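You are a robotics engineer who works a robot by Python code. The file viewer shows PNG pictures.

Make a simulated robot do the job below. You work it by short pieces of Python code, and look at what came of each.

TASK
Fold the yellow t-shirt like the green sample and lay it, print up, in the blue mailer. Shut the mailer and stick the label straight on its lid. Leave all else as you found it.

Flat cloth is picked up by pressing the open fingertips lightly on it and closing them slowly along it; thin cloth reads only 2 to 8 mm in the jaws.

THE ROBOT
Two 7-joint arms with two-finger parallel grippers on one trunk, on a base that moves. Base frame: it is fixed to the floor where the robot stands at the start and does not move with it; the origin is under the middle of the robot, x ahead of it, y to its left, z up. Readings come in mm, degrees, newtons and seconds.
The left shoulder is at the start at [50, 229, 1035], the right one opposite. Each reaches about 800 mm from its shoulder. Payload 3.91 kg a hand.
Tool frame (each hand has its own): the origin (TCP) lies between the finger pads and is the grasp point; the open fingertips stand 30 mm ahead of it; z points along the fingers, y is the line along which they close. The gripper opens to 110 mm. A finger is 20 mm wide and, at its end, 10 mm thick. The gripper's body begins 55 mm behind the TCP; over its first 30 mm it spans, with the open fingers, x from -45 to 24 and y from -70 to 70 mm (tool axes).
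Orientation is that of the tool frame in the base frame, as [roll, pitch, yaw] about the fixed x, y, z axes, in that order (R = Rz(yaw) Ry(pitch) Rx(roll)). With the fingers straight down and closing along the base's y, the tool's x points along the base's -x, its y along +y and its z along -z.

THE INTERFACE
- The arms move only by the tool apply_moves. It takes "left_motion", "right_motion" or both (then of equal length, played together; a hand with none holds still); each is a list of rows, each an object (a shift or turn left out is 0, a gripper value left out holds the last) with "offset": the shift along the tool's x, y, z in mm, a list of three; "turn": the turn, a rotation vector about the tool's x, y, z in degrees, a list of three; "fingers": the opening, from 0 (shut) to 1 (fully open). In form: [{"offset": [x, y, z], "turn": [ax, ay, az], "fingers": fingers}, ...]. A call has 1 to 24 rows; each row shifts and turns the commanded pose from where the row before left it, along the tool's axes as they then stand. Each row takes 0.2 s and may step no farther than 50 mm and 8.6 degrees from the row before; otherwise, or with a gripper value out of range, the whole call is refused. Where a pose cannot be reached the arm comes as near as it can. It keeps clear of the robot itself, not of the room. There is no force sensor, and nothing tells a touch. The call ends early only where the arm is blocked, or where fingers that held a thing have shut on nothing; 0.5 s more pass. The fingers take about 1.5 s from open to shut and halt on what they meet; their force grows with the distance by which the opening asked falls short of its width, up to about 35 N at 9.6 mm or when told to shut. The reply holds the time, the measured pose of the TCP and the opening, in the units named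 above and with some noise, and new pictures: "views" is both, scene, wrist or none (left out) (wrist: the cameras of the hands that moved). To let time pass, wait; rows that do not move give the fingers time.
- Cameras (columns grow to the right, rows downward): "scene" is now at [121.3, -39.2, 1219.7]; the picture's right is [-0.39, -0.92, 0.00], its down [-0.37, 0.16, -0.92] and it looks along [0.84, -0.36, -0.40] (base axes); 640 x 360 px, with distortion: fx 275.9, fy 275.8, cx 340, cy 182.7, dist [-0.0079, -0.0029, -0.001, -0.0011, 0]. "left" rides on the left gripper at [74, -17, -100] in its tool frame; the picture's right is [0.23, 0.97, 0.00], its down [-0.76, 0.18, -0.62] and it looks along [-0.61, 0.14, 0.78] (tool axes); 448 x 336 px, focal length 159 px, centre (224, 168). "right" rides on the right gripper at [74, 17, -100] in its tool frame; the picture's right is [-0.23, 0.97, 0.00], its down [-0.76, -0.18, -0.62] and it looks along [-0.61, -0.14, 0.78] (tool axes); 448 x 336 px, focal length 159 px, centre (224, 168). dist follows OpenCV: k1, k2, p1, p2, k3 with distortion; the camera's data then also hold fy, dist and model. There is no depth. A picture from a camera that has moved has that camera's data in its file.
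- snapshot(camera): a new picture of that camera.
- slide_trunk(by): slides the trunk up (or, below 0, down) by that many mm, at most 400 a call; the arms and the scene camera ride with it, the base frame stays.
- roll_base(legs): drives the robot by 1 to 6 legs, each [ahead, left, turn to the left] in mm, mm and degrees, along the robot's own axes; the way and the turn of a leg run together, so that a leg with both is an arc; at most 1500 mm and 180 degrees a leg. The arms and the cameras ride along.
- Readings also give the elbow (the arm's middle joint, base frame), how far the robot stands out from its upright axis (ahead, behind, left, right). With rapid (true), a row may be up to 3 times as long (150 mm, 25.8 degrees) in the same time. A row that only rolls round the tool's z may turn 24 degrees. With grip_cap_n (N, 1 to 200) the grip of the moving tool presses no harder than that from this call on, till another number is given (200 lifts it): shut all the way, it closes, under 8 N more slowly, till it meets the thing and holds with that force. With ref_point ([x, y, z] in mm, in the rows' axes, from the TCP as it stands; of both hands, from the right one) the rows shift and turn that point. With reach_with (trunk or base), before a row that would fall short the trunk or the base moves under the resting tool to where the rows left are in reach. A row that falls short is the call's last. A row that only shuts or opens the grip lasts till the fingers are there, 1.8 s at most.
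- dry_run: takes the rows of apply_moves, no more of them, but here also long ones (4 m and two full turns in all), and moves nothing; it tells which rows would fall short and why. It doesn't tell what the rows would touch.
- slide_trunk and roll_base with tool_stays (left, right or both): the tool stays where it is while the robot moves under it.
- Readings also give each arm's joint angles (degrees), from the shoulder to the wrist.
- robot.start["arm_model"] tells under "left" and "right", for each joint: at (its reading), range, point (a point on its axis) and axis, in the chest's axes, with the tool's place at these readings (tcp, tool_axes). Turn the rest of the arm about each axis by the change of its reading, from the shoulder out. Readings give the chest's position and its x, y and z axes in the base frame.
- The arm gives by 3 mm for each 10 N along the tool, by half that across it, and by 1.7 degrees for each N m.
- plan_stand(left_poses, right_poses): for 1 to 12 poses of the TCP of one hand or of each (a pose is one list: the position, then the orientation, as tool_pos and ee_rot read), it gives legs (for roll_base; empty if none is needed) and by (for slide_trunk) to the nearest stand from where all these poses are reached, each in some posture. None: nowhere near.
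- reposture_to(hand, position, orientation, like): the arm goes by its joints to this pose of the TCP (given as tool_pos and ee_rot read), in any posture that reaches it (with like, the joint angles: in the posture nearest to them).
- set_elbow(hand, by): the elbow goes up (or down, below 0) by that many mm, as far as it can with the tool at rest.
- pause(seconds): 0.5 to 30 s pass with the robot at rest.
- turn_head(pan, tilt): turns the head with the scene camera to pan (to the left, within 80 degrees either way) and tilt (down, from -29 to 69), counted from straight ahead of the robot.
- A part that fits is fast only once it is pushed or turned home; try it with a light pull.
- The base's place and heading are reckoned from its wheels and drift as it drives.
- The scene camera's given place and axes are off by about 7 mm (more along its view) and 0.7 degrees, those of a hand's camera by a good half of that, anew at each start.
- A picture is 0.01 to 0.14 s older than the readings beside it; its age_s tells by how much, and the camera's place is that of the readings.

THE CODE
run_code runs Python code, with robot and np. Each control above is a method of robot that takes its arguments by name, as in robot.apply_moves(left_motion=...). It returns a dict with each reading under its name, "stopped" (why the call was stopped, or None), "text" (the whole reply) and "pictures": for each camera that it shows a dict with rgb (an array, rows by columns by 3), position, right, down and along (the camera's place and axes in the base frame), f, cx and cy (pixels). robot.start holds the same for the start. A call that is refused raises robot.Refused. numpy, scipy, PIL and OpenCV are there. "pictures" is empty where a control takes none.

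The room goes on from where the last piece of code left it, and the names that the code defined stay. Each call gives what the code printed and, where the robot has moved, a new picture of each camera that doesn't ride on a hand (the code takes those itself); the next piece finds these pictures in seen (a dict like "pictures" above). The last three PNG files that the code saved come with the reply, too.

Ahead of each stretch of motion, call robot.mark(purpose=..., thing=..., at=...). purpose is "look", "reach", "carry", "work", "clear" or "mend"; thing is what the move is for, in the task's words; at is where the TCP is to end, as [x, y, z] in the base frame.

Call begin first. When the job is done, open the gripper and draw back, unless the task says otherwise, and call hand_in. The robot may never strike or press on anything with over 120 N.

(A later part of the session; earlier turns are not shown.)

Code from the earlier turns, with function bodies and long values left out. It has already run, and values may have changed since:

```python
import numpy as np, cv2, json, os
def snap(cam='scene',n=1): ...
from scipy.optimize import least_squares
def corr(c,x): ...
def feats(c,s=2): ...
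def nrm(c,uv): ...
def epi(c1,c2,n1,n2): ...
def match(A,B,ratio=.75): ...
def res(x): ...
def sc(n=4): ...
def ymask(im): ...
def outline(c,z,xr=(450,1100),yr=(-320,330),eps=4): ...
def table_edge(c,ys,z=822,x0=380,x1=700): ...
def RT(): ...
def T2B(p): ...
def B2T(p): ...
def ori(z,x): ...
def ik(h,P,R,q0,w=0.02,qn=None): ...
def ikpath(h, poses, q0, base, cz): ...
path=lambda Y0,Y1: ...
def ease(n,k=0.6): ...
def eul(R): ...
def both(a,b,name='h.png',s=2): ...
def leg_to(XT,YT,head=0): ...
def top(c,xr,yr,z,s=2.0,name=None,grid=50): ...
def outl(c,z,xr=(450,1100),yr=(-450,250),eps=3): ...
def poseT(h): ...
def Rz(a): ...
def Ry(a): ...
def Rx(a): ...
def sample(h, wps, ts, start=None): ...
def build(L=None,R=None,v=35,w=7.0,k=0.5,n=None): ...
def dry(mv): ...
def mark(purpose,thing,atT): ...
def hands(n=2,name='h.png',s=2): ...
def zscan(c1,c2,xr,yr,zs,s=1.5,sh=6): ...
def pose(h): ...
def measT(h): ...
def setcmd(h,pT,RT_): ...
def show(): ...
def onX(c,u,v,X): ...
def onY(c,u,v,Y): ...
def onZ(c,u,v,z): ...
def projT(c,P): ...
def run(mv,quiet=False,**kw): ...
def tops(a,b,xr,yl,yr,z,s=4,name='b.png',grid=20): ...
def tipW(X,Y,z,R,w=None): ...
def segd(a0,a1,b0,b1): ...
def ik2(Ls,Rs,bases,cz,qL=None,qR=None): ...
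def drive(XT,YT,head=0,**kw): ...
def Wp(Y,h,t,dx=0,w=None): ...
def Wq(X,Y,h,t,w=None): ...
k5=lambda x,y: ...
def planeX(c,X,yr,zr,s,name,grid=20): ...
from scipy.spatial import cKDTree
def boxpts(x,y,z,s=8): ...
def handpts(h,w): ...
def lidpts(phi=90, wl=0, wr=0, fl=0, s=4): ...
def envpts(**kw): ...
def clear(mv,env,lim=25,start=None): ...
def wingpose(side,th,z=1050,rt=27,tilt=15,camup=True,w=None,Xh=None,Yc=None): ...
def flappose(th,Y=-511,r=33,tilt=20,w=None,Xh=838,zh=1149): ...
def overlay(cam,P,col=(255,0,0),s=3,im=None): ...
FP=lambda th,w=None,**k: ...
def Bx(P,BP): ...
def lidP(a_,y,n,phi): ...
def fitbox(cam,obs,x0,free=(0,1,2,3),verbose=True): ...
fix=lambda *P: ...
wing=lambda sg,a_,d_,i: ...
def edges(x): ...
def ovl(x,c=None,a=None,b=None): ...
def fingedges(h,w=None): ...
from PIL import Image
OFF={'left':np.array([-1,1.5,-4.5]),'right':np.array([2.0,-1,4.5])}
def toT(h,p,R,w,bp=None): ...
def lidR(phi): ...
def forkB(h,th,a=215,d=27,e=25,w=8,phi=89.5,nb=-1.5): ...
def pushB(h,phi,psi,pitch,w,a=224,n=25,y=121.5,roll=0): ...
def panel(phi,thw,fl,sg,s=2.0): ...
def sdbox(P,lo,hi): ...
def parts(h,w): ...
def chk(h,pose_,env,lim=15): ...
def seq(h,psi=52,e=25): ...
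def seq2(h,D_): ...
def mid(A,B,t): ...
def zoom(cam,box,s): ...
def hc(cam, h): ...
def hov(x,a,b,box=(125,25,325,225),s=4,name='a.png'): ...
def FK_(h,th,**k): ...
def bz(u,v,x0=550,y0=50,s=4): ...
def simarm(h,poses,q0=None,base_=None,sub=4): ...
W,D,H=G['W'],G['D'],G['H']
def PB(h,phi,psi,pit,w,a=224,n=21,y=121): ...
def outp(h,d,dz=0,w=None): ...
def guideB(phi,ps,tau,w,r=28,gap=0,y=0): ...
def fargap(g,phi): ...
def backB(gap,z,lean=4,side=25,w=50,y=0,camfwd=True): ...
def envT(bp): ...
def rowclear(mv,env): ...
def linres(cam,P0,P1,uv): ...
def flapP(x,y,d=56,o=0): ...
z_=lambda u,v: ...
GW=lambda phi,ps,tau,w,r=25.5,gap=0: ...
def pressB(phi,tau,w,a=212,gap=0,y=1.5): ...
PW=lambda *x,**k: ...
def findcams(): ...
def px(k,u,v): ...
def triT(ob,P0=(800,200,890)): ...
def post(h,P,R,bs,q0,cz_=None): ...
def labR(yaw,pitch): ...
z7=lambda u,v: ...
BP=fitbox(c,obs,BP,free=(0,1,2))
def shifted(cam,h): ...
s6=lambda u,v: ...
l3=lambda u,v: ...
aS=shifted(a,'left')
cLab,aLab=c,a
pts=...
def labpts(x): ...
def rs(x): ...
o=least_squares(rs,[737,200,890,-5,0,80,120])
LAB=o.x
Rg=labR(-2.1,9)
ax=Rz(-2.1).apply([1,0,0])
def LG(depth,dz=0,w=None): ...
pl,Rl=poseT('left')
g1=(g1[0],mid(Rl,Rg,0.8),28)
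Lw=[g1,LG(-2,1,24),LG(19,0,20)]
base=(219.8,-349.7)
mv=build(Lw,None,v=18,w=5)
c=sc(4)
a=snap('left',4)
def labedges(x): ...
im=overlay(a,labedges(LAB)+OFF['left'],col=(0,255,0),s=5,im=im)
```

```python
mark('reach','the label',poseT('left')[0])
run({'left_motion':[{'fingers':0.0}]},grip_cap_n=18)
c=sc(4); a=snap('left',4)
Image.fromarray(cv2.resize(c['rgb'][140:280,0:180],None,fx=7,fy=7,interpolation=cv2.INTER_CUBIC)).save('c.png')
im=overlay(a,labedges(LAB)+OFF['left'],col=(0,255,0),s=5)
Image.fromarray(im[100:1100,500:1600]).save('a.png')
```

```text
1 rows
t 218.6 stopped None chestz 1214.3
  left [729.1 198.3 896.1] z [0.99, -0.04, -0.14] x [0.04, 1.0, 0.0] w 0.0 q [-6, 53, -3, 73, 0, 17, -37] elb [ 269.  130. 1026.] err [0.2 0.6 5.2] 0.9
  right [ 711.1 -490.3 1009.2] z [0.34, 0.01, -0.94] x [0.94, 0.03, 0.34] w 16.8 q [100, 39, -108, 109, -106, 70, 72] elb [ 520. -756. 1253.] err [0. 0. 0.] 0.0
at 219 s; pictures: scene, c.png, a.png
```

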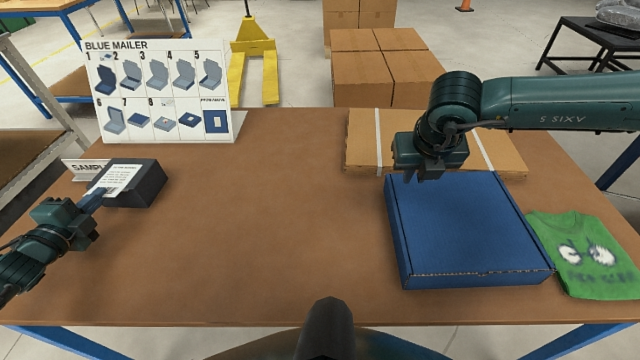

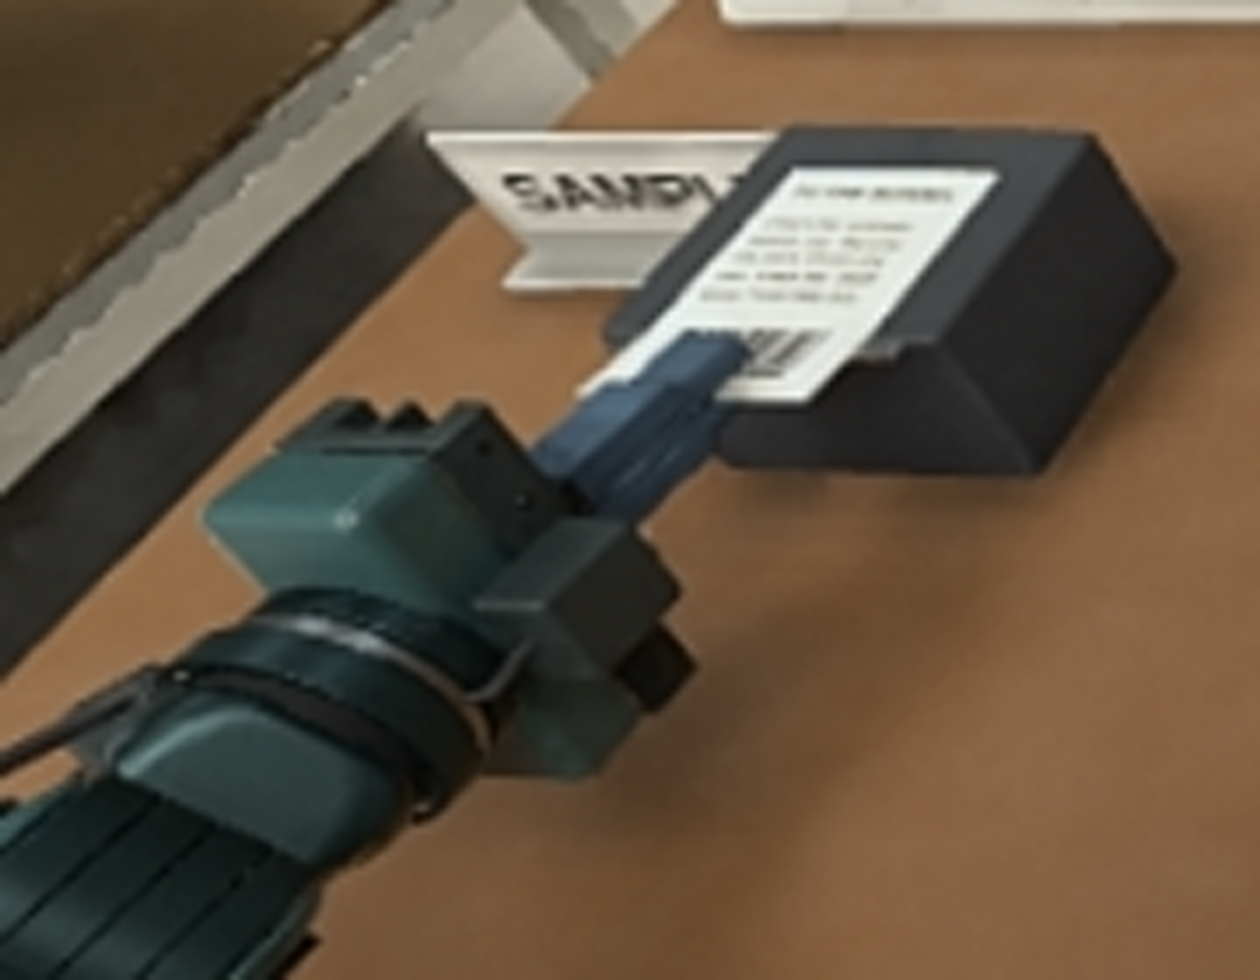

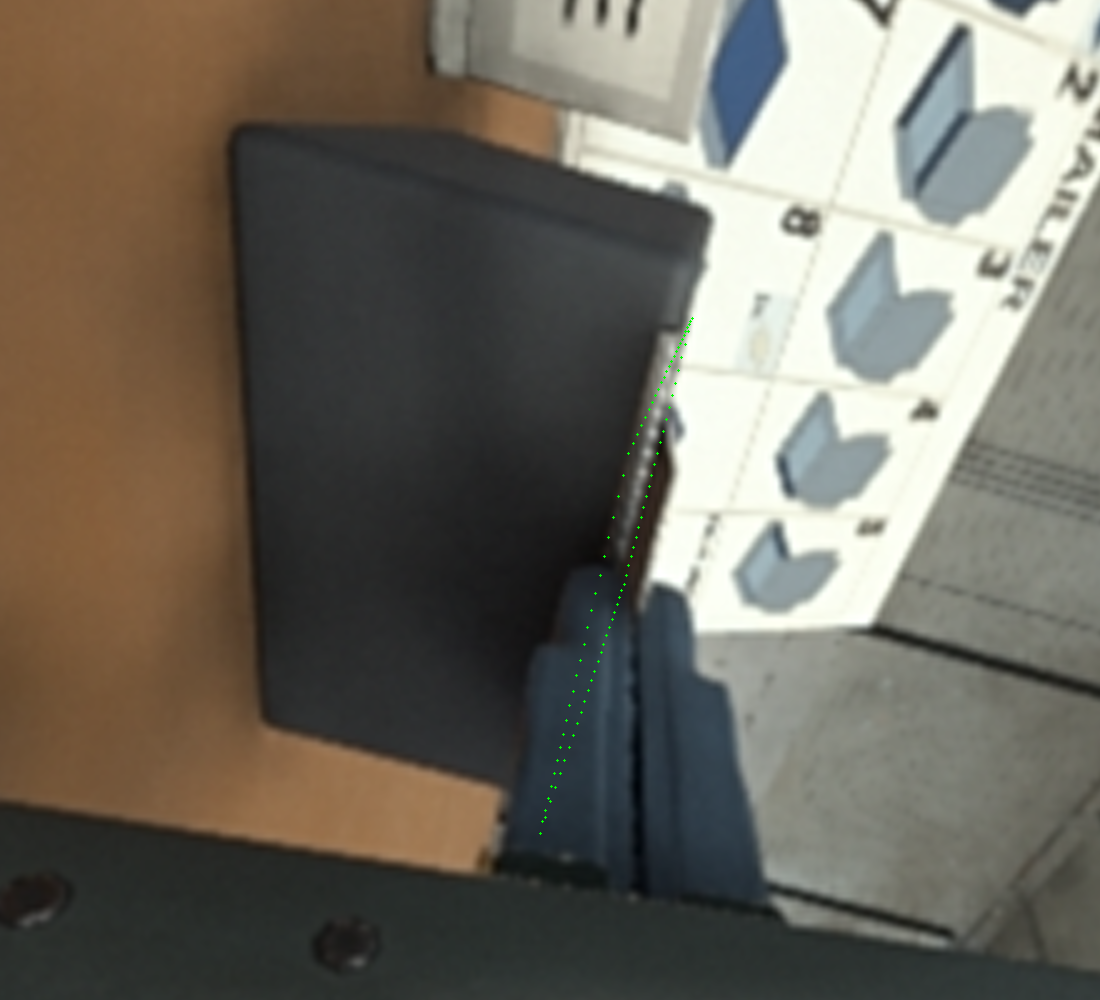

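```python
def LP(x,z,pitch):
    t=np.array([740.5,197,892.2+z])+ax*x+OFF['left']; return tipW(*t,labR(-2.1,pitch),None)
Lw=[LP(19.6,5,11),LP(22.6,16,16),LP(27.7,30,20)]
mark('work','peel the label off the dispenser',LP(42,85,24)[0])
run(build(Lw,None,v=7,w=3))
c=sc(4); a=snap('left',4)
Image.fromarray(cv2.resize(c['rgb'][130:270,0:180],None,fx=7,fy=7,interpolation=cv2.INTER_CUBIC)).save('c.png')
Image.fromarray(cv2.resize(a['rgb'],None,fx=5,fy=5,interpolation=cv2.INTER_CUBIC)[100:1100,400:1500]).save('a.png')
```

```text
8 rows
t 220.6 stopped None chestz 1214.1
  left [738.9 198.3 927.2] z [0.94, -0.03, -0.34] x [0.03, 1.0, -0.0] w 0.0 q [-2, 71, -18, 82, 5, 4, -23] elb [ 285.  175. 1108.] err [-0.1  1.  -0.8] 0.3
  right [ 711.7 -489.9 1009. ] z [0.34, 0.01, -0.94] x [0.94, 0.03, 0.34] w 16.8 q [100, 39, -108, 109, -106, 70, 72] elb [ 520. -756. 1253.] err [0. 0. 0.] 0.0
at 221 s; pictures: scene, c.png, a.png
```

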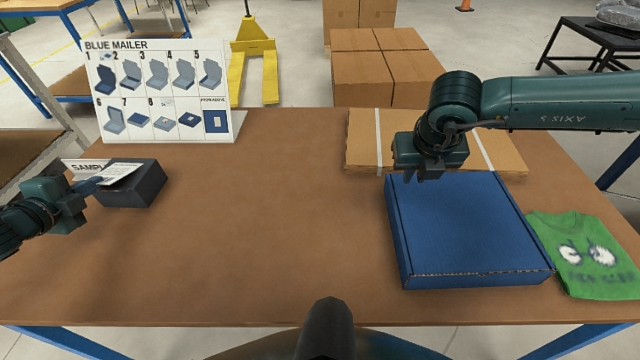

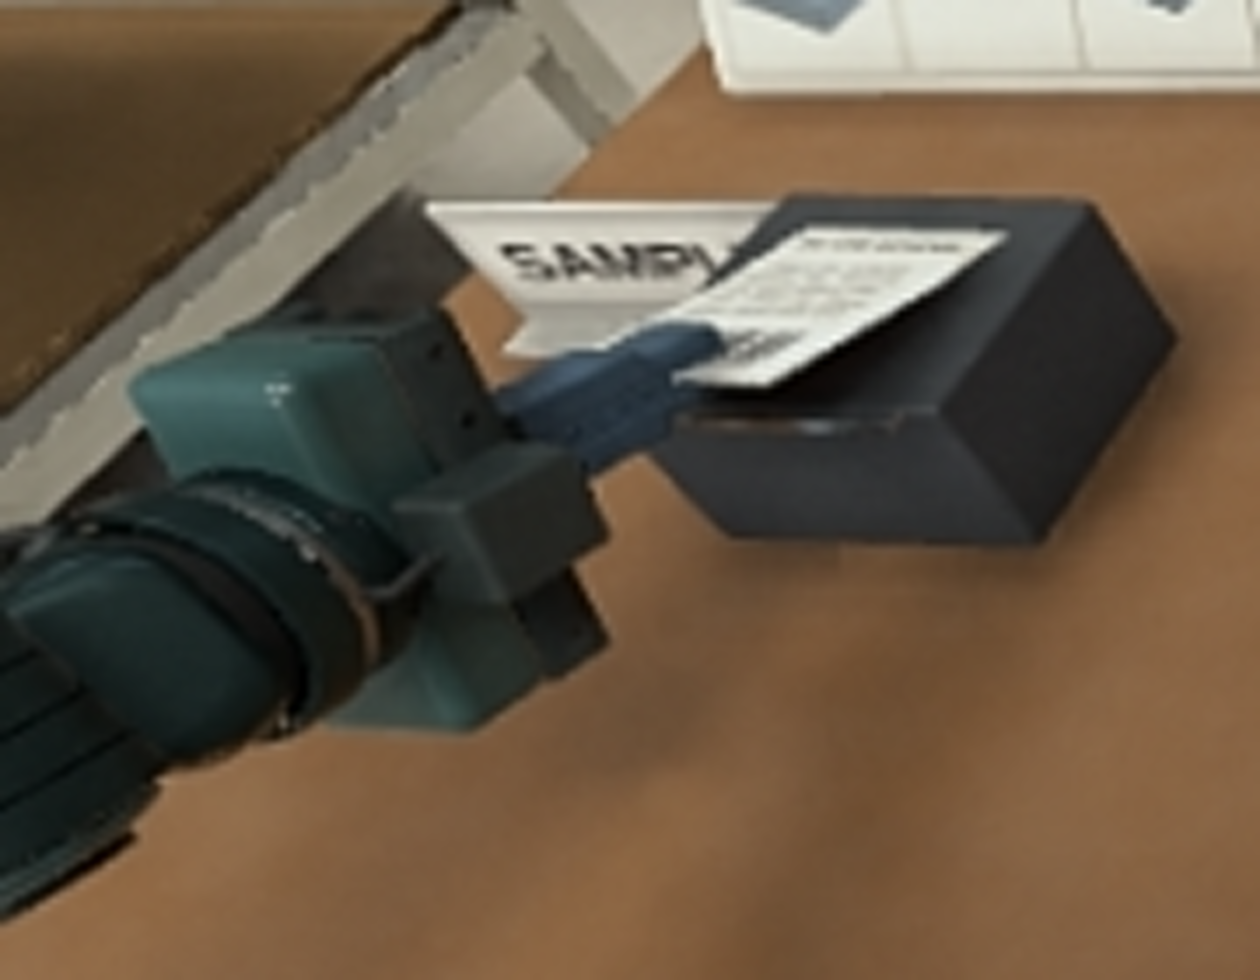

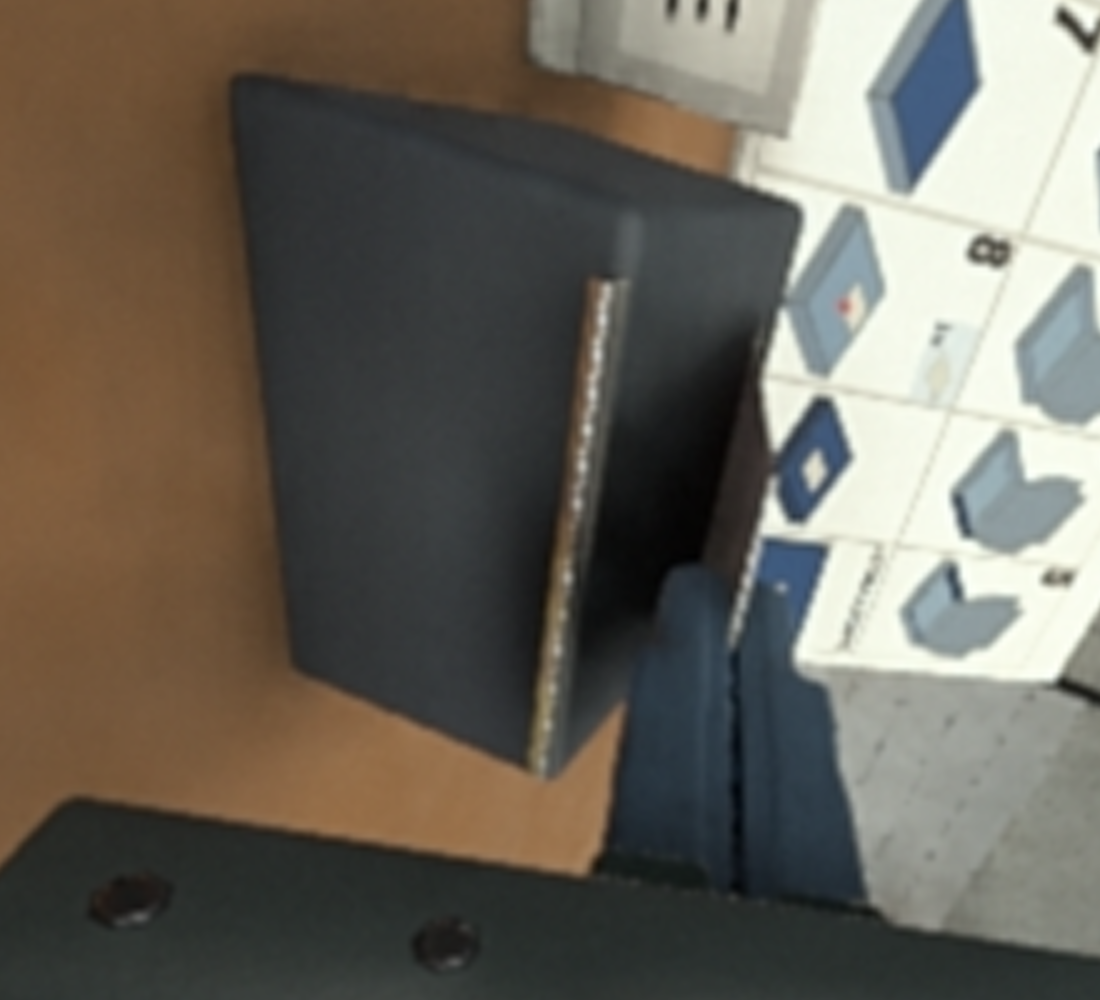

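```python
FB=np.array([120,-690.]); sh=np.r_[np.array(base)-FB,0]
pl,Rl=poseT('left')
Rp=labR(2.3,20); E=(np.array([632,-622,985.])+sh,Rp,None); print(E[0])
Lw=[(pl+[-2,-3,40],Rl,None),(np.array([738,90,990.]),mid(Rl,Rp,0.3),None),(np.array([740,-100,992.]),mid(Rl,Rp,0.7),None),E]
simarm('left',Lw,sub=8)
mv=build(Lw,None,v=38,w=5); dry(mv)
pr,Rr=poseT('right'); print('right at',pr)
A=Rp.apply(np.vstack(list(handpts('left',0).values())))+E[0]; B=Rr.apply(np.vstack(list(handpts('right',17).values())))+pr; print('hands gap',cKDTree(A).query(B)[0].min())
```

```text
[ 731.8 -281.7  985. ]
left [737. 194. 968.] [ -8  78 -12  87   8   2 -21] e0.1 dq1 el [ 280.  182. 1143.]
left [738.  90. 990.] [ -7  73 -10 107   6 -20 -22] e0.1 dq3 el [ 278.  176. 1121.]
left [ 740. -100.  992.] [ 14  45 -30 122  -6 -56 -34] e0.1 dq4 el [340.  92. 999.]
left [ 732. -282.  985.] [ 22  14 -48 113 -29 -74 -36] e0.1 dq4 el [396. -59. 937.]
18 rows: every row is in reach
right at [ 711.7 -489.9 1009. ]
hands gap 88.92772762546466
at 221 s; pictures: scene
```

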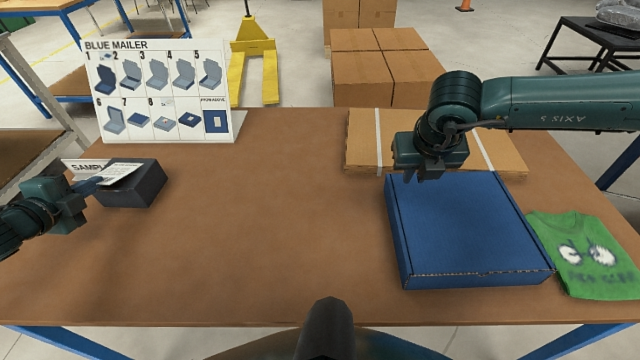

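```python
mark('carry','the label',(632,-622,925))
run(mv)
a=snap('left',2); c=sc(2)
Image.fromarray(cv2.resize(c['rgb'][100:300,200:440],None,fx=5,fy=5,interpolation=cv2.INTER_CUBIC)).save('c.png')
Image.fromarray(cv2.resize(a['rgb'],None,fx=3,fy=3,interpolation=cv2.INTER_CUBIC)).save('a.png')
```

```text
18 rows
t 224.6 stopped None chestz 1213.8
  left [ 731.7 -280.9  985.3] z [0.94, 0.04, -0.34] x [-0.04, 1.0, -0.0] w 0.0 q [22, 13, -48, 113, -30, -74, -36] elb [395. -60. 935.] err [-0.1  0.8  0.3] 0.3
  right [ 711.6 -490.  1009. ] z [0.34, 0.01, -0.94] x [0.94, 0.03, 0.34] w 16.8 q [100, 39, -107, 109, -106, 70, 72] elb [ 520. -756. 1253.] err [0. 0. 0.] 0.0
at 225 s; pictures: scene, c.png, a.png
```

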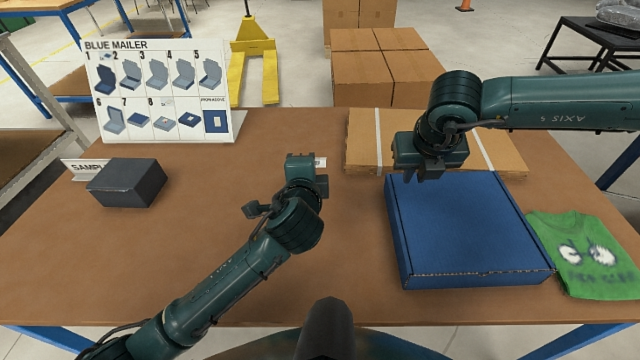

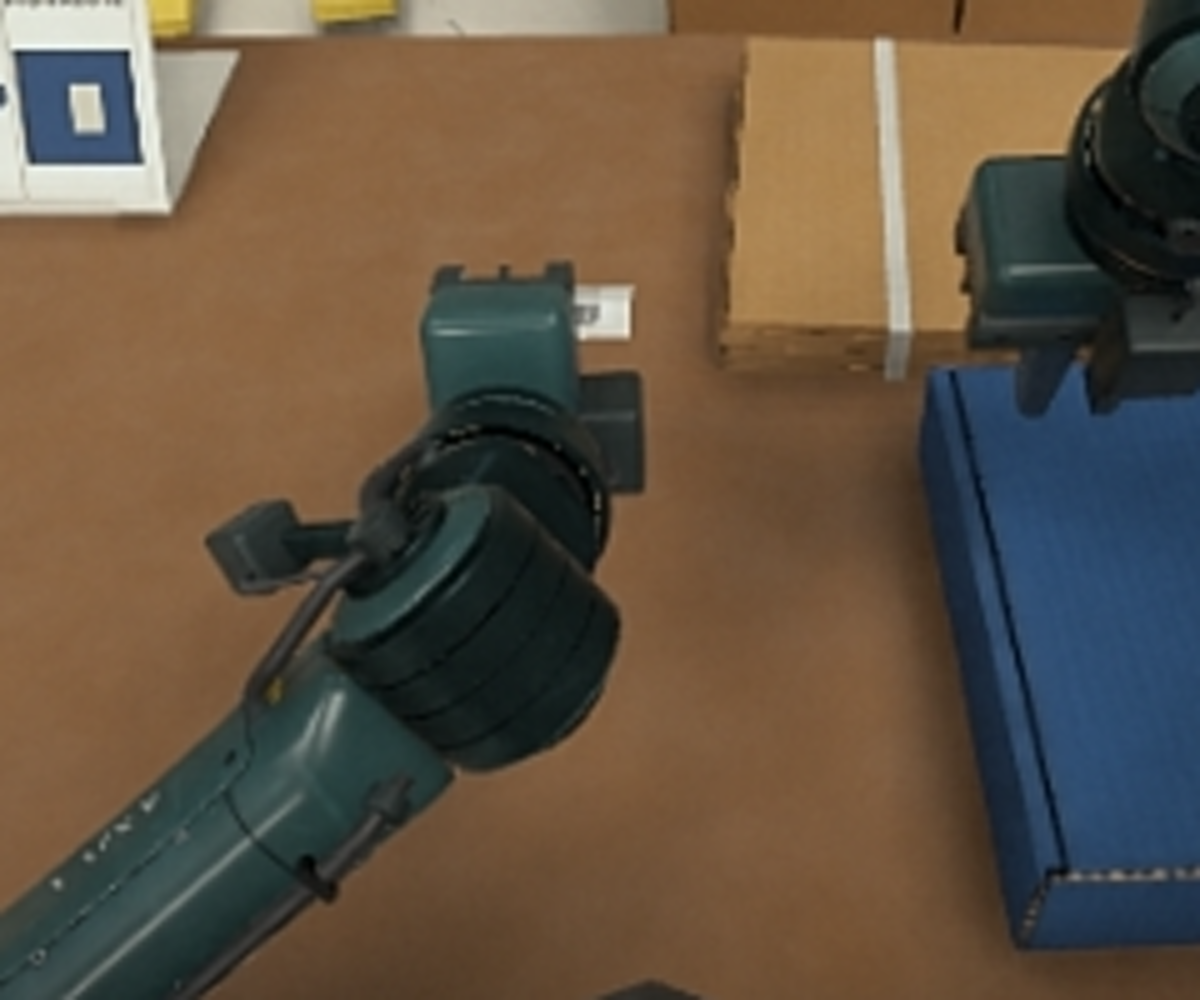

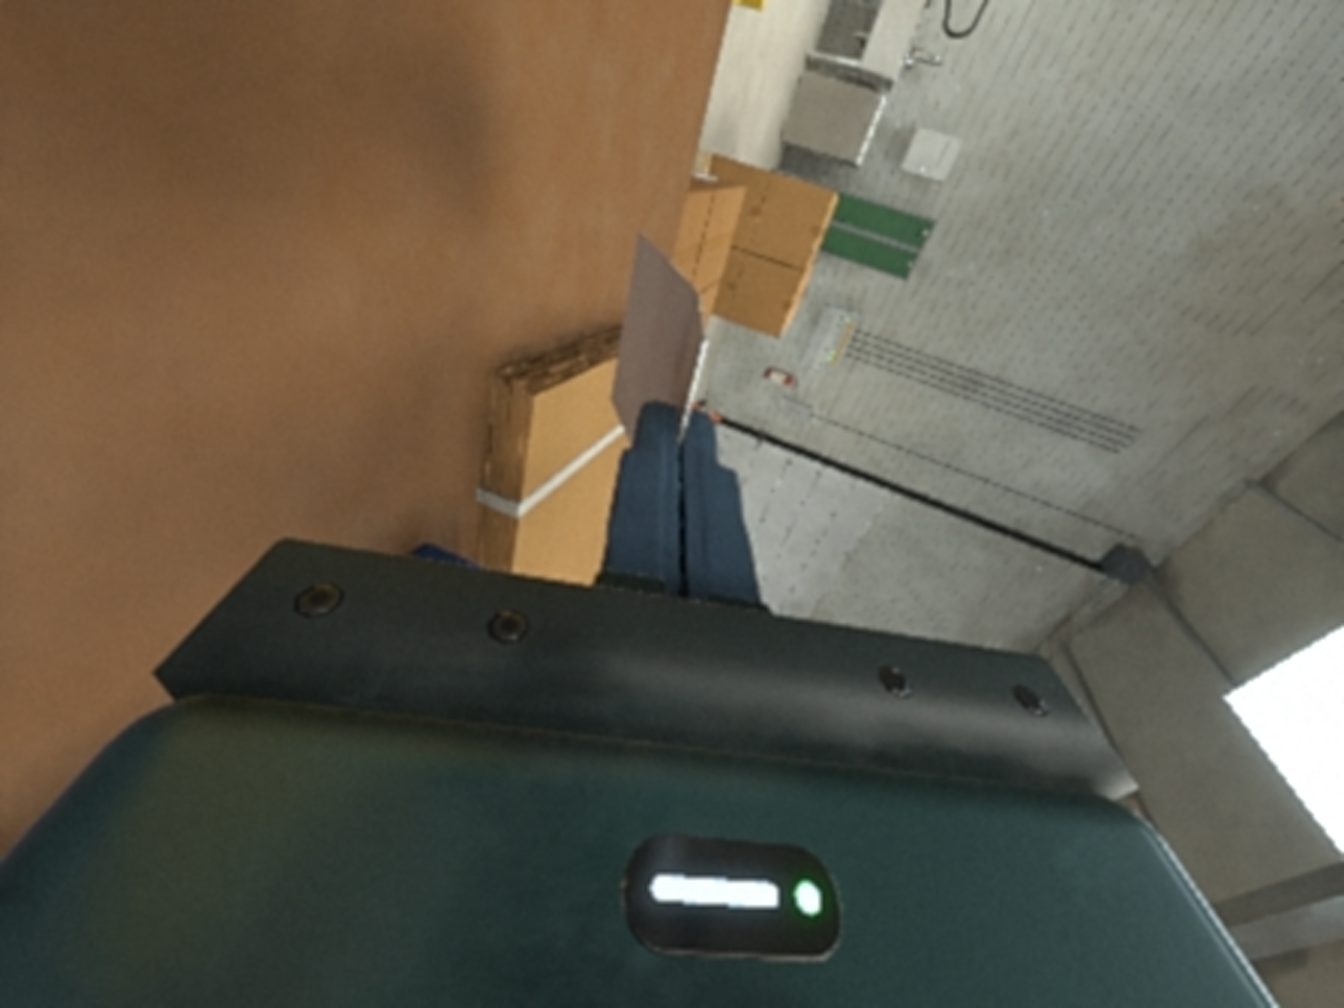

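```python
def labchain(x,p,R,n=3,Wd=76.2,Ln=114.3):
    # x: lateral, depth in the jaws, yaw about the closing axis, bends
    pts=[np.array([0,0,0.])]; ang=0
    for i in range(n):
        if i>0: ang+=x[2+i]
        pts.append(pts[-1]+Ln/n*np.array([0,-np.sin(np.radians(ang)),np.cos(np.radians(ang))]))
    pts=np.array(pts); o=[]
    for s in(1,-1):
        Q=Ry(x[2]).apply(pts+[s*Wd/2,0,-x[1]])+[x[0],0,30]; o.append(R.apply(Q)+p)
    return o  # left edge, right edge (near -> far)
p,R=measT('left'); s5=lambda u,v: np.array([200+(u+.5)/5-.5,100+(v+.5)/5-.5]); ah=hc(a,'left')
def rs(x):
    Le,Re=labchain(x,p,R)
    return np.r_[(projT(ah,np.array([Le[-1],Re[-1],Le[0]]))-[l3(641,233),l3(612,398),l3(707,342)]).ravel(),0.5*(projT(c,np.array([Re[-1],Re[0]])-OFF['left'])-[s5(635,286),s5(630,338)]).ravel(),0.02*(x[3]-2.5*x[4])]
o=least_squares(rs,[0,19,0,10,4]); print(o.x,np.round(o.fun,1)); LX=o.x
Le,Re=labchain(LX,p,R); print(Le-OFF['left'],Re-OFF['left'],sep='\n')
dens=lambda E_:np.vstack([np.linspace(E_[i],E_[i+1],8) for i in range(len(E_)-1)])
im=overlay(ah,np.vstack([dens(Le),dens(Re),np.linspace(Le[-1],Re[-1],15)]),s=8); Image.fromarray(im[500:1300,1400:2200]).save('a.png')
```

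```text
[-0.5 20.6  0.3 13.9  4.7] [-0.1 -0.4  0.2  0.5 -0.4 -0.1 -0.   0.2  0.2 -0.2  0. ]
[[ 739.7 -243.3  986.6]
 [ 775.5 -241.6  973.7]
 [ 807.2 -240.   952.6]
 [ 837.1 -238.6  928.9]]
[[ 743.4 -319.4  986.6]
 [ 779.2 -317.7  973.7]
 [ 810.9 -316.2  952.6]
 [ 840.8 -314.7  928.9]]
at 225 s; pictures: a.png
```

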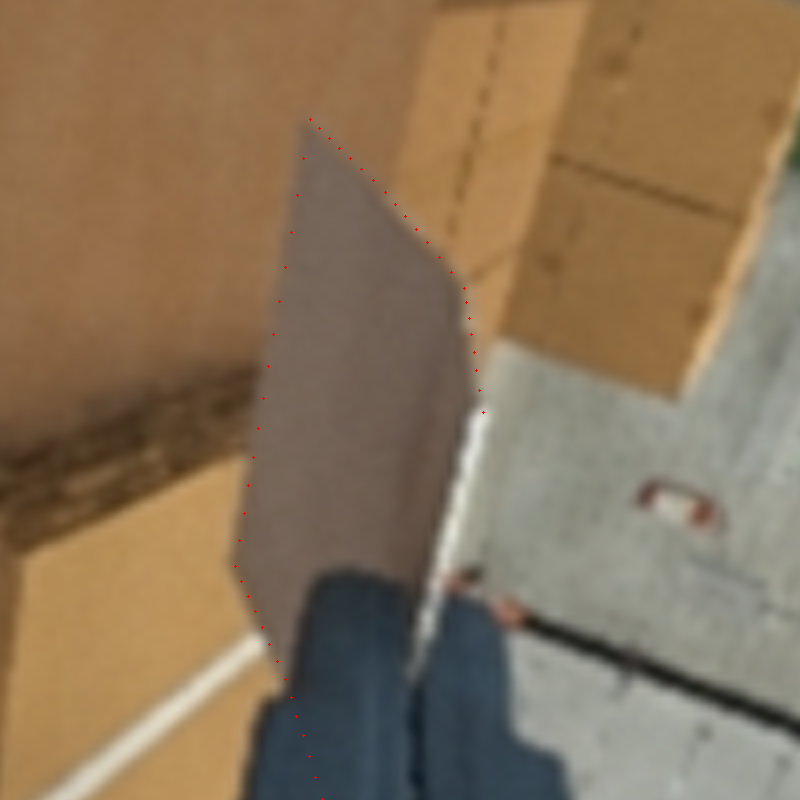

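```python
mark('carry','the label',(632,-622,925))
r=drive(120,-690,0); base=tuple(B2T([*r['robot x, y, heading'][:2],0])[:2])
c=sc(5); a,b=hands(3)
Image.fromarray(cv2.resize(c['rgb'][110:290,200:440],None,fx=7,fy=7,interpolation=cv2.INTER_CUBIC)).save('c.png')
```

```text
leg [ -99.4 -340.7    0.1] base [ 117.6 -694.7    0. ] 0.0 []
t 228.2 stopped None chestz 1213.8
  left [ 630.1 -626.9  985.1] z [0.94, 0.04, -0.34] x [-0.04, 1.0, -0.0] w 0.0 q [22, 13, -48, 113, -30, -74, -36] elb [ 294. -406.  935.] err [0. 0. 0.] 0.0
  right [ 609.7 -836.2 1009. ] z [0.34, 0.01, -0.94] x [0.94, 0.03, 0.34] w 16.8 q [100, 39, -107, 109, -106, 70, 72] elb [  417. -1102.  1253.] err [0. 0. 0.] 0.0
at 228 s; pictures: scene, h.png, c.png
```

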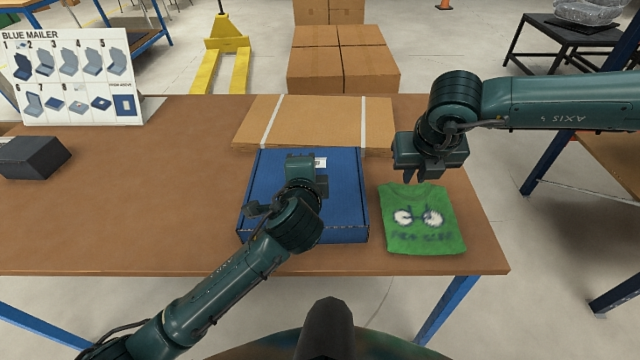

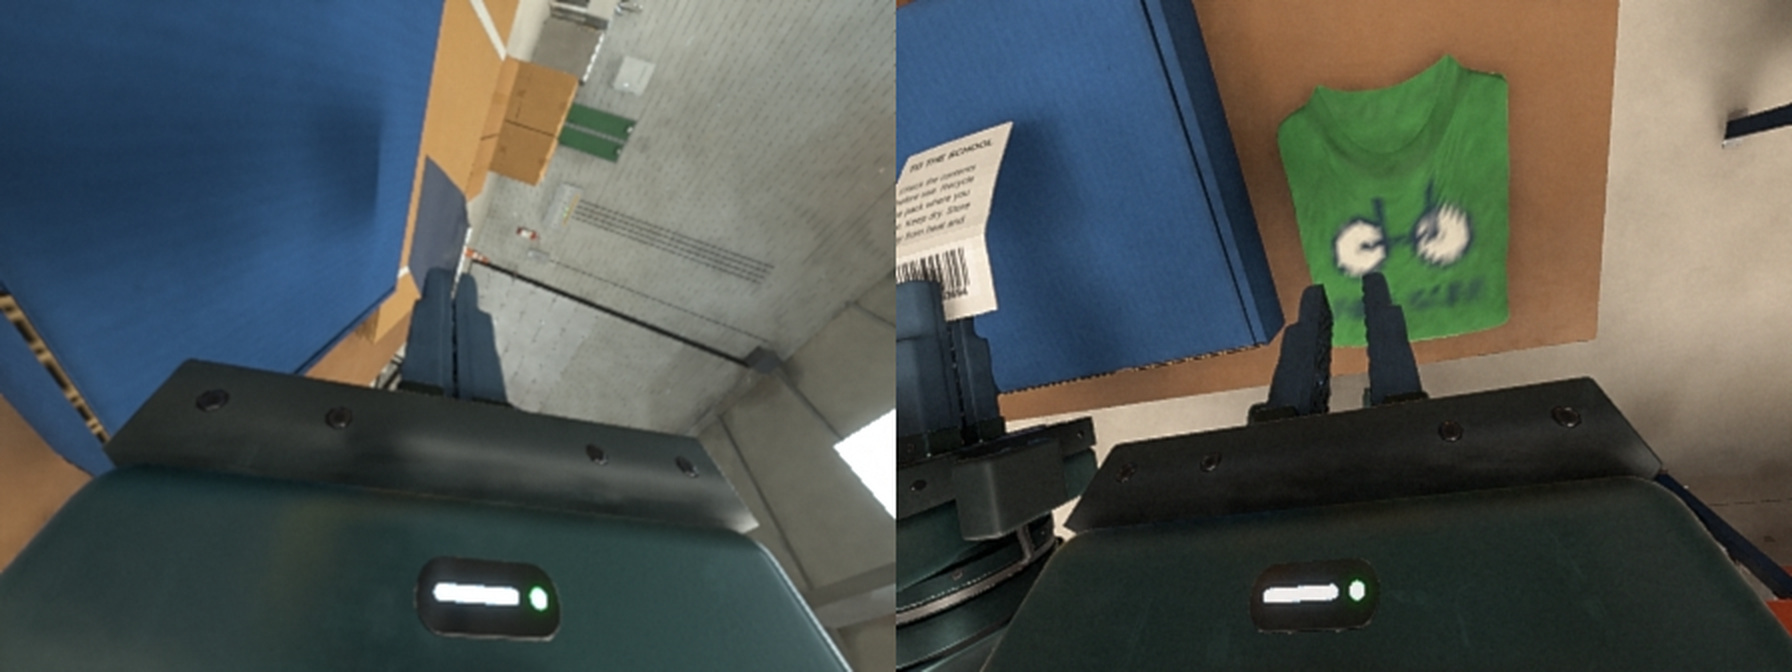

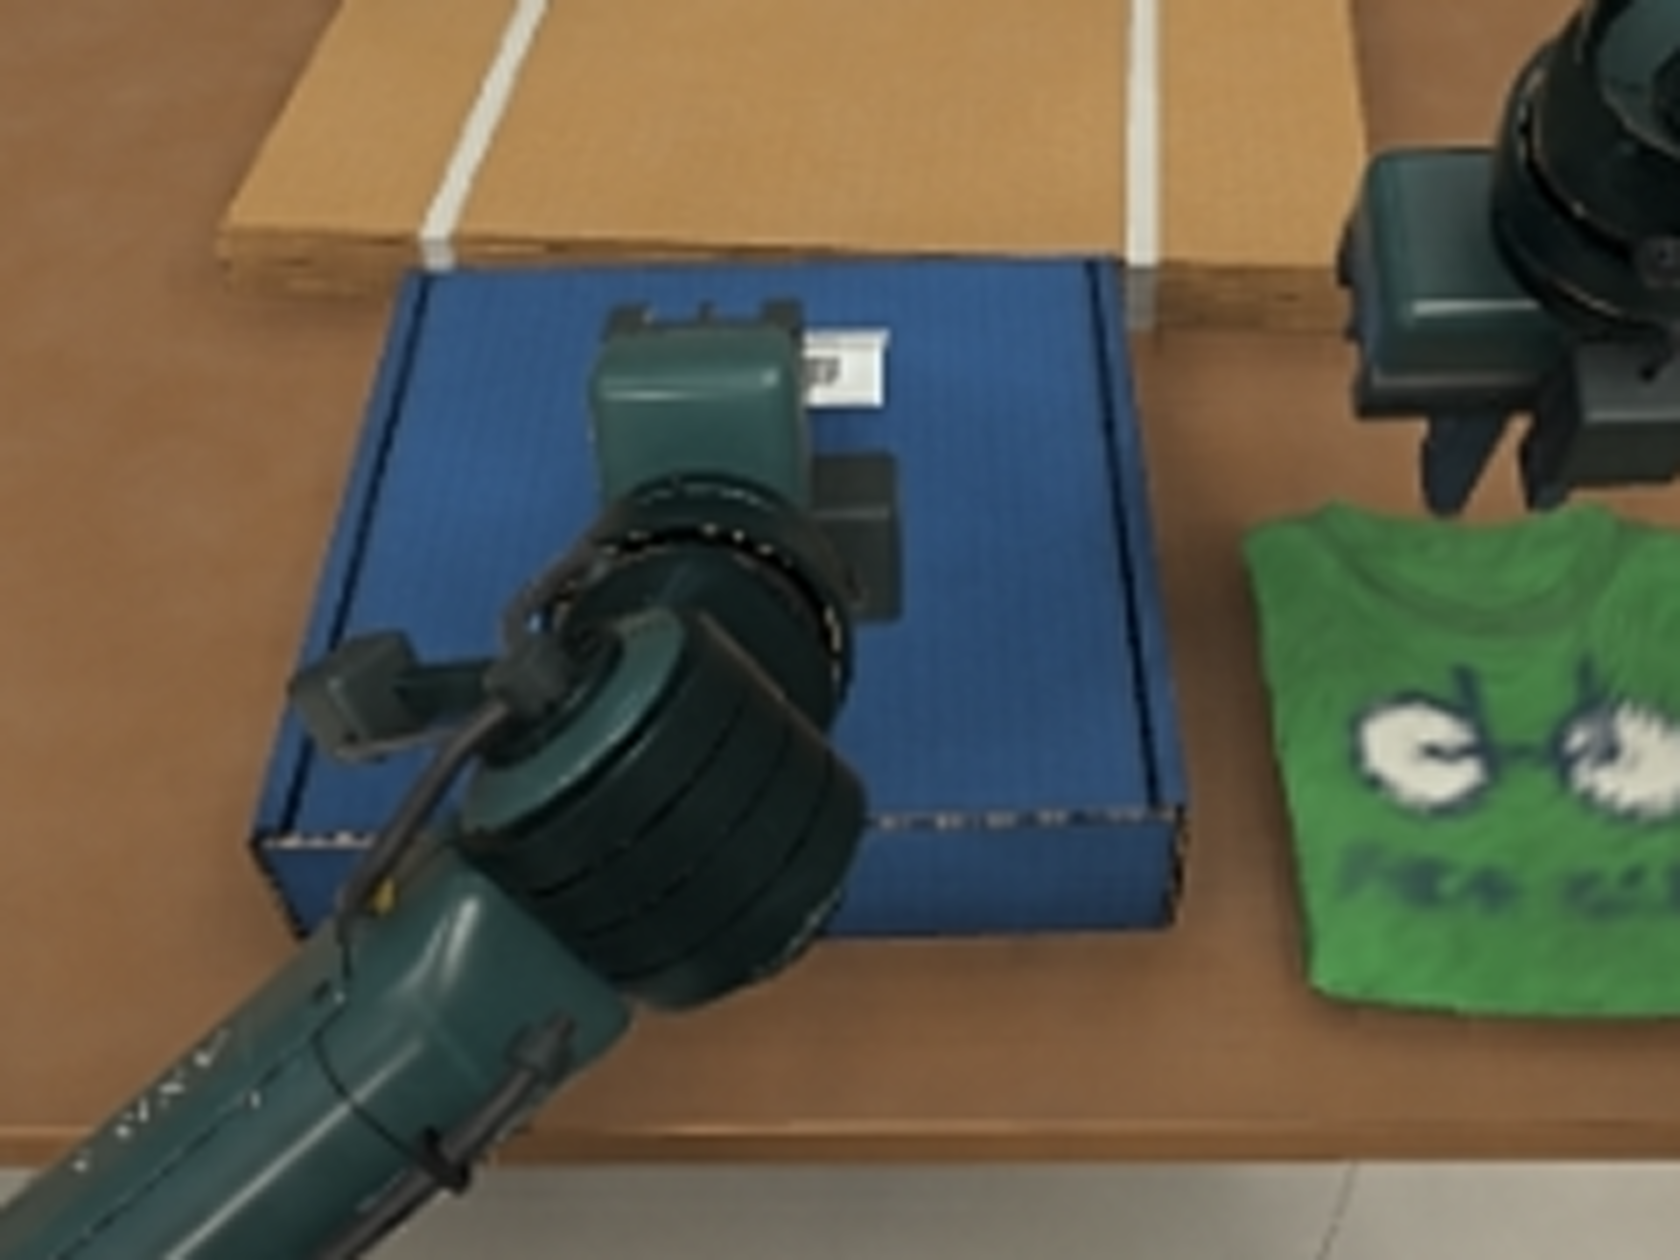

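```python
z7=lambda u,v: np.array([200+(u+.5)/7-.5,110+(v+.5)/7-.5])
obs=[(fix(-D,W,H),z7(250,845)),(fix(-D,-W,H),z7(1187,812)),(fix(-D,-W,0),z7(1175,926)),(fix(1.5,W,H),z7(407,270)),(fix(1.5,-W,H),z7(1117,256))]
BP=fitbox(c,obs,BP,free=(0,1,2))
Image.fromarray(cv2.resize(b['rgb'][0:210,0:220],None,fx=6,fy=6,interpolation=cv2.INTER_CUBIC)).save('b.png')
# card picture, rectified by the box outline
v=aLab['rgb']; Image.fromarray(cv2.resize(cLab['rgb'][104:140,196:236],None,fx=25,fy=25,interpolation=cv2.INTER_CUBIC)).save('a.png')
```

```text
[ 833.1 -606.1    2.1    0.    90.    90.    90. ] [-0.5, -0.5, 0.6, 0.2, 0.2, 0.3, -0.3, -0.1, -0.1, -0.5]
at 228 s; pictures: b.png, a.png
```

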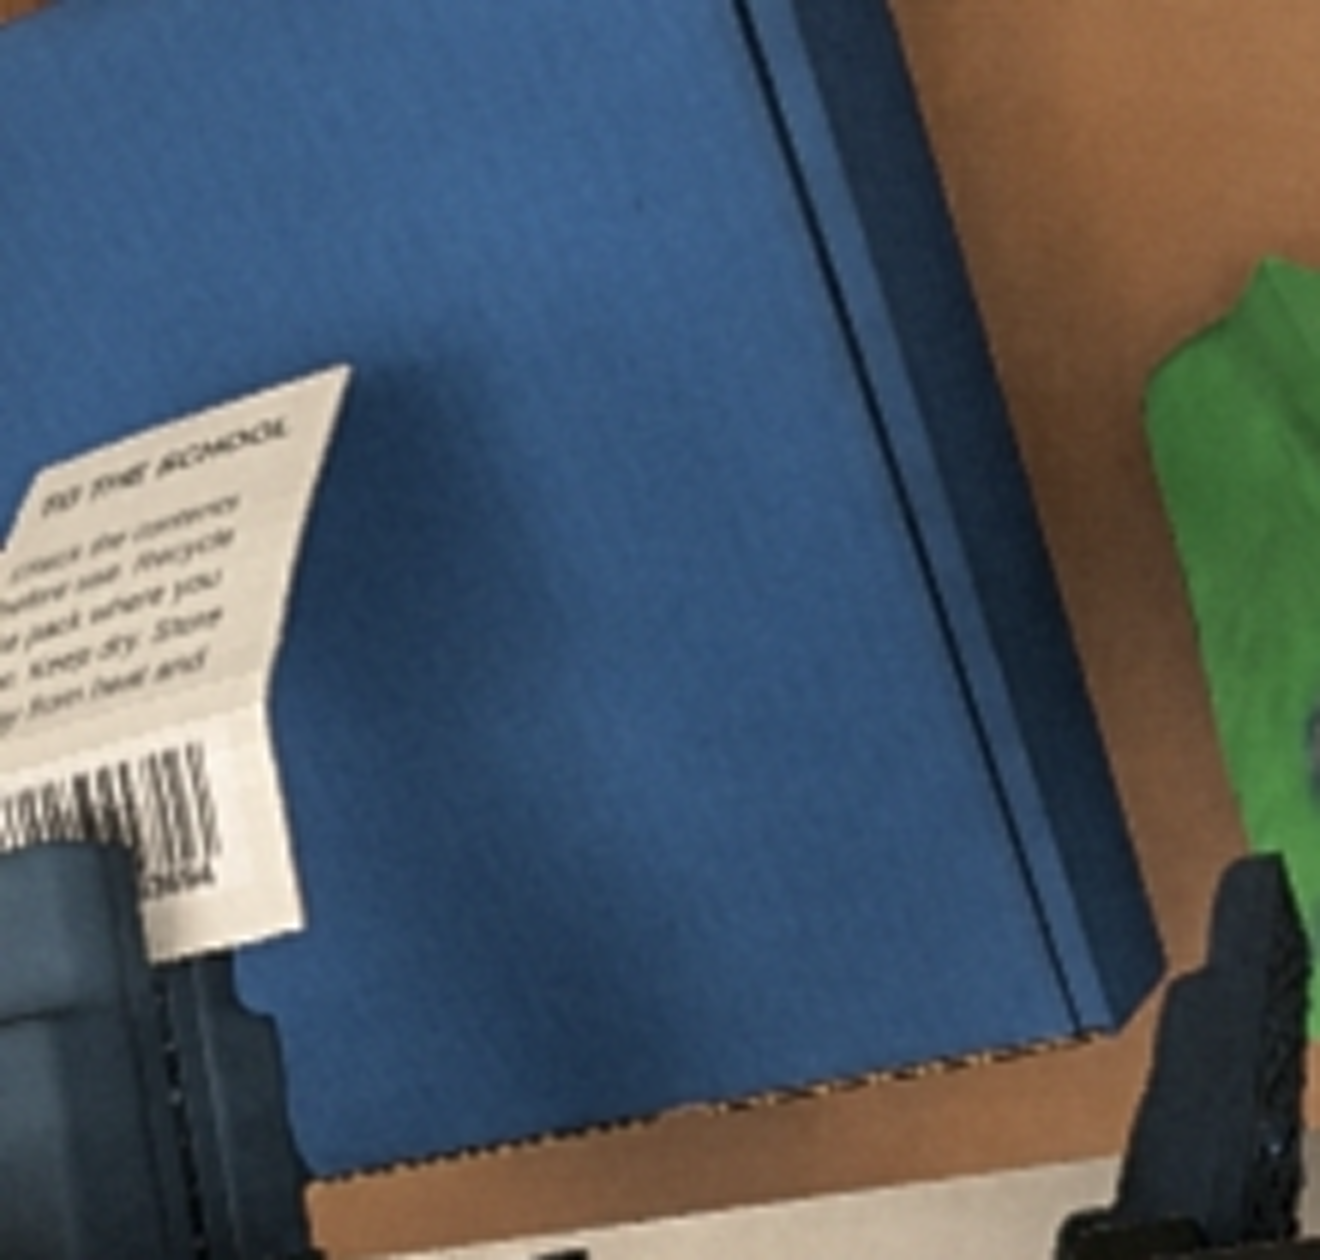

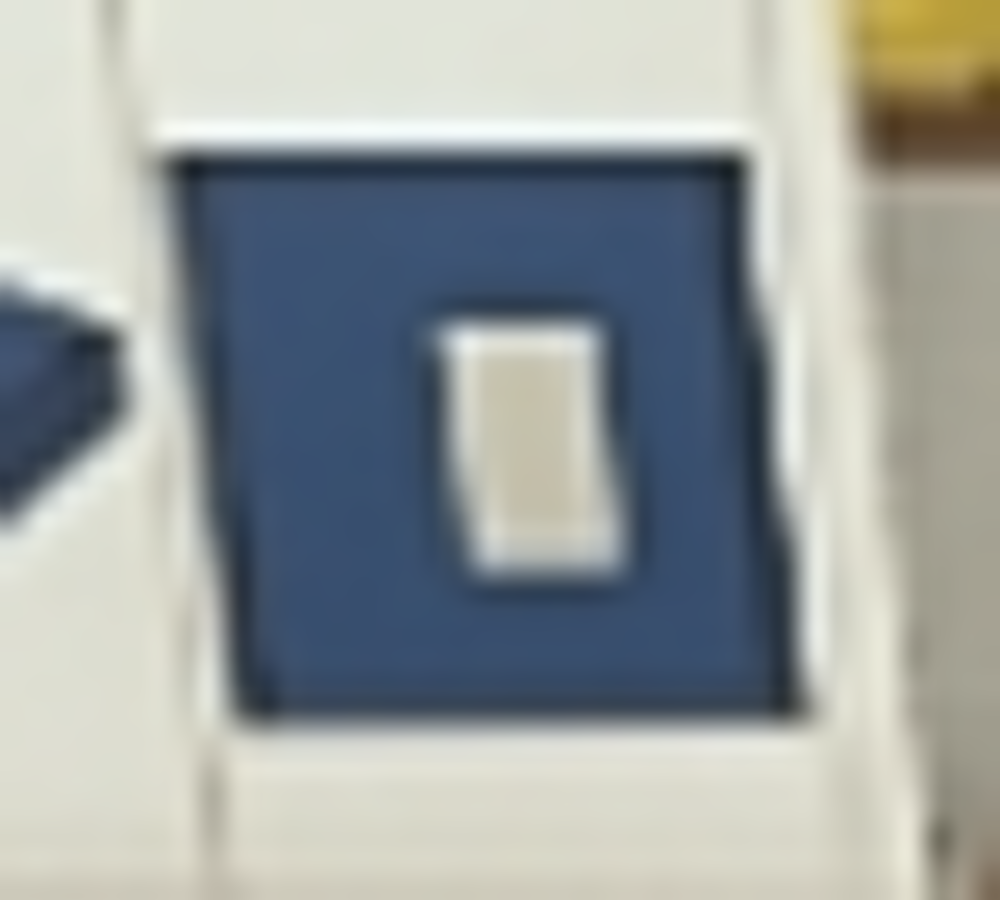

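```python
Hm=cv2.getPerspectiveTransform(np.float32([[162,150],[748,150],[812,722],[240,724]]),np.float32([[1.5,140],[1.5,-140],[-269.5,-140],[-269.5,140]]))
q=cv2.perspectiveTransform(np.float32([[[432,318],[603,318],[632,580],[474,582]]]),Hm)[0]; print('card label',q,q.mean(0))
b6=lambda u,v: np.array([(u+.5)/6-.5,(v+.5)/6-.5])
# box as seen from the right camera (told frame of that camera)
def rs(x):
    f_=lambda P:Bx(P,x[:3])+[0,0,x[3]]
    return np.r_[projT(b,f_([[-269.5,-140,63]]))[0]-b6(1115,1035),projT(b,f_([[-269.5,-140,0]]))[0]-b6(1166,965),
       [linres(b,*f_([[0,-129.5,63],[-268,-129.5,63]]),b6(*u)) for u in((738,0),(893,480),(1080,1025))],
       [linres(b,*f_([[0,-140,63],[-268,-140,63]]),b6(*u)) for u in((792,0),(935,470))],
       [linres(b,*f_([[-268,140,63],[-268,-140,63]]),b6(*u)) for u in((320,1178),(560,1135),(900,1072))],
       [linres(b,*f_([[1.5,140,64],[1.5,-140,64]]),b6(*u)) for u in((0,28),(70,0))]]
o=least_squares(rs,[833,-606,2,4]); print('box in right cam',o.x,np.round(o.fun,1)); xb=o.x
def lab3(x): # near edge centre, yaw, pitches, kink position
    R0=Rz(x[3]); P=[np.zeros(3)]; 
    for l_,pt in((x[6],x[4]),(114.3-x[6],x[5])): P.append(P[-1]+l_*np.array([np.cos(np.radians(pt)),0,-np.sin(np.radians(pt))]))
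    P=np.array(P); return R0.apply(P+[0,38.1,0])+x[:3],R0.apply(P-[0,38.1,0])+x[:3]
def rs2(x):
    Le,Re=lab3(x)
    return np.r_[(projT(b,np.array([Re[0],Re[1],Re[2],Le[2]]))-[b6(305,929),b6(267,700),b6(351,365),b6(38,470)]).ravel(),linres(b,Le[0],Re[0],b6(152,964)),(x[4]-20)*.3]
o=least_squares(rs2,[640,-626,990,2.3,20,36,38]); print('label in right cam',o.x,np.round(o.fun,1))
print('rel to box',Rz(-xb[2]).apply(o.x[:3]-[xb[0],xb[1],885+xb[3]]))
p,R=measT('left'); Le,Re=labchain(LX,p,R); print('model: near edge in box',Rz(-BP[2]).apply((Le[0]+Re[0])/2-OFF['left']-[BP[0],BP[1],885]),'yaw',np.degrees(np.arctan2(*((Le[0]-Re[0])[:2]*[-1,1]))))
```

```text
card label [[ -76.6   21.3]
 [ -76.7  -61. ]
 [-200.8  -60. ]
 [-201.6   17. ]] [-138.9  -20.7]
box in right cam [ 835.2 -603.4    2.    -0.2] [-0.1 -0.3  0.8  0.7  0.1  0.4 -0.9 -0.5  0.3 -0.3  0.2  0.5 -0.1  0.1]
label in right cam [ 640.6 -625.6  987.9    2.    19.    35.5   38.8] [-0.1 -0.   0.1 -0.  -0.1 -0.   0.1 -0.  -0.1 -0.3]
rel to box [-195.3  -15.4  103.1]
model: near edge in box [-193.8  -14.2  101.4] yaw 2.581966282978065
at 228 s; pictures: none, as the robot has not moved
```

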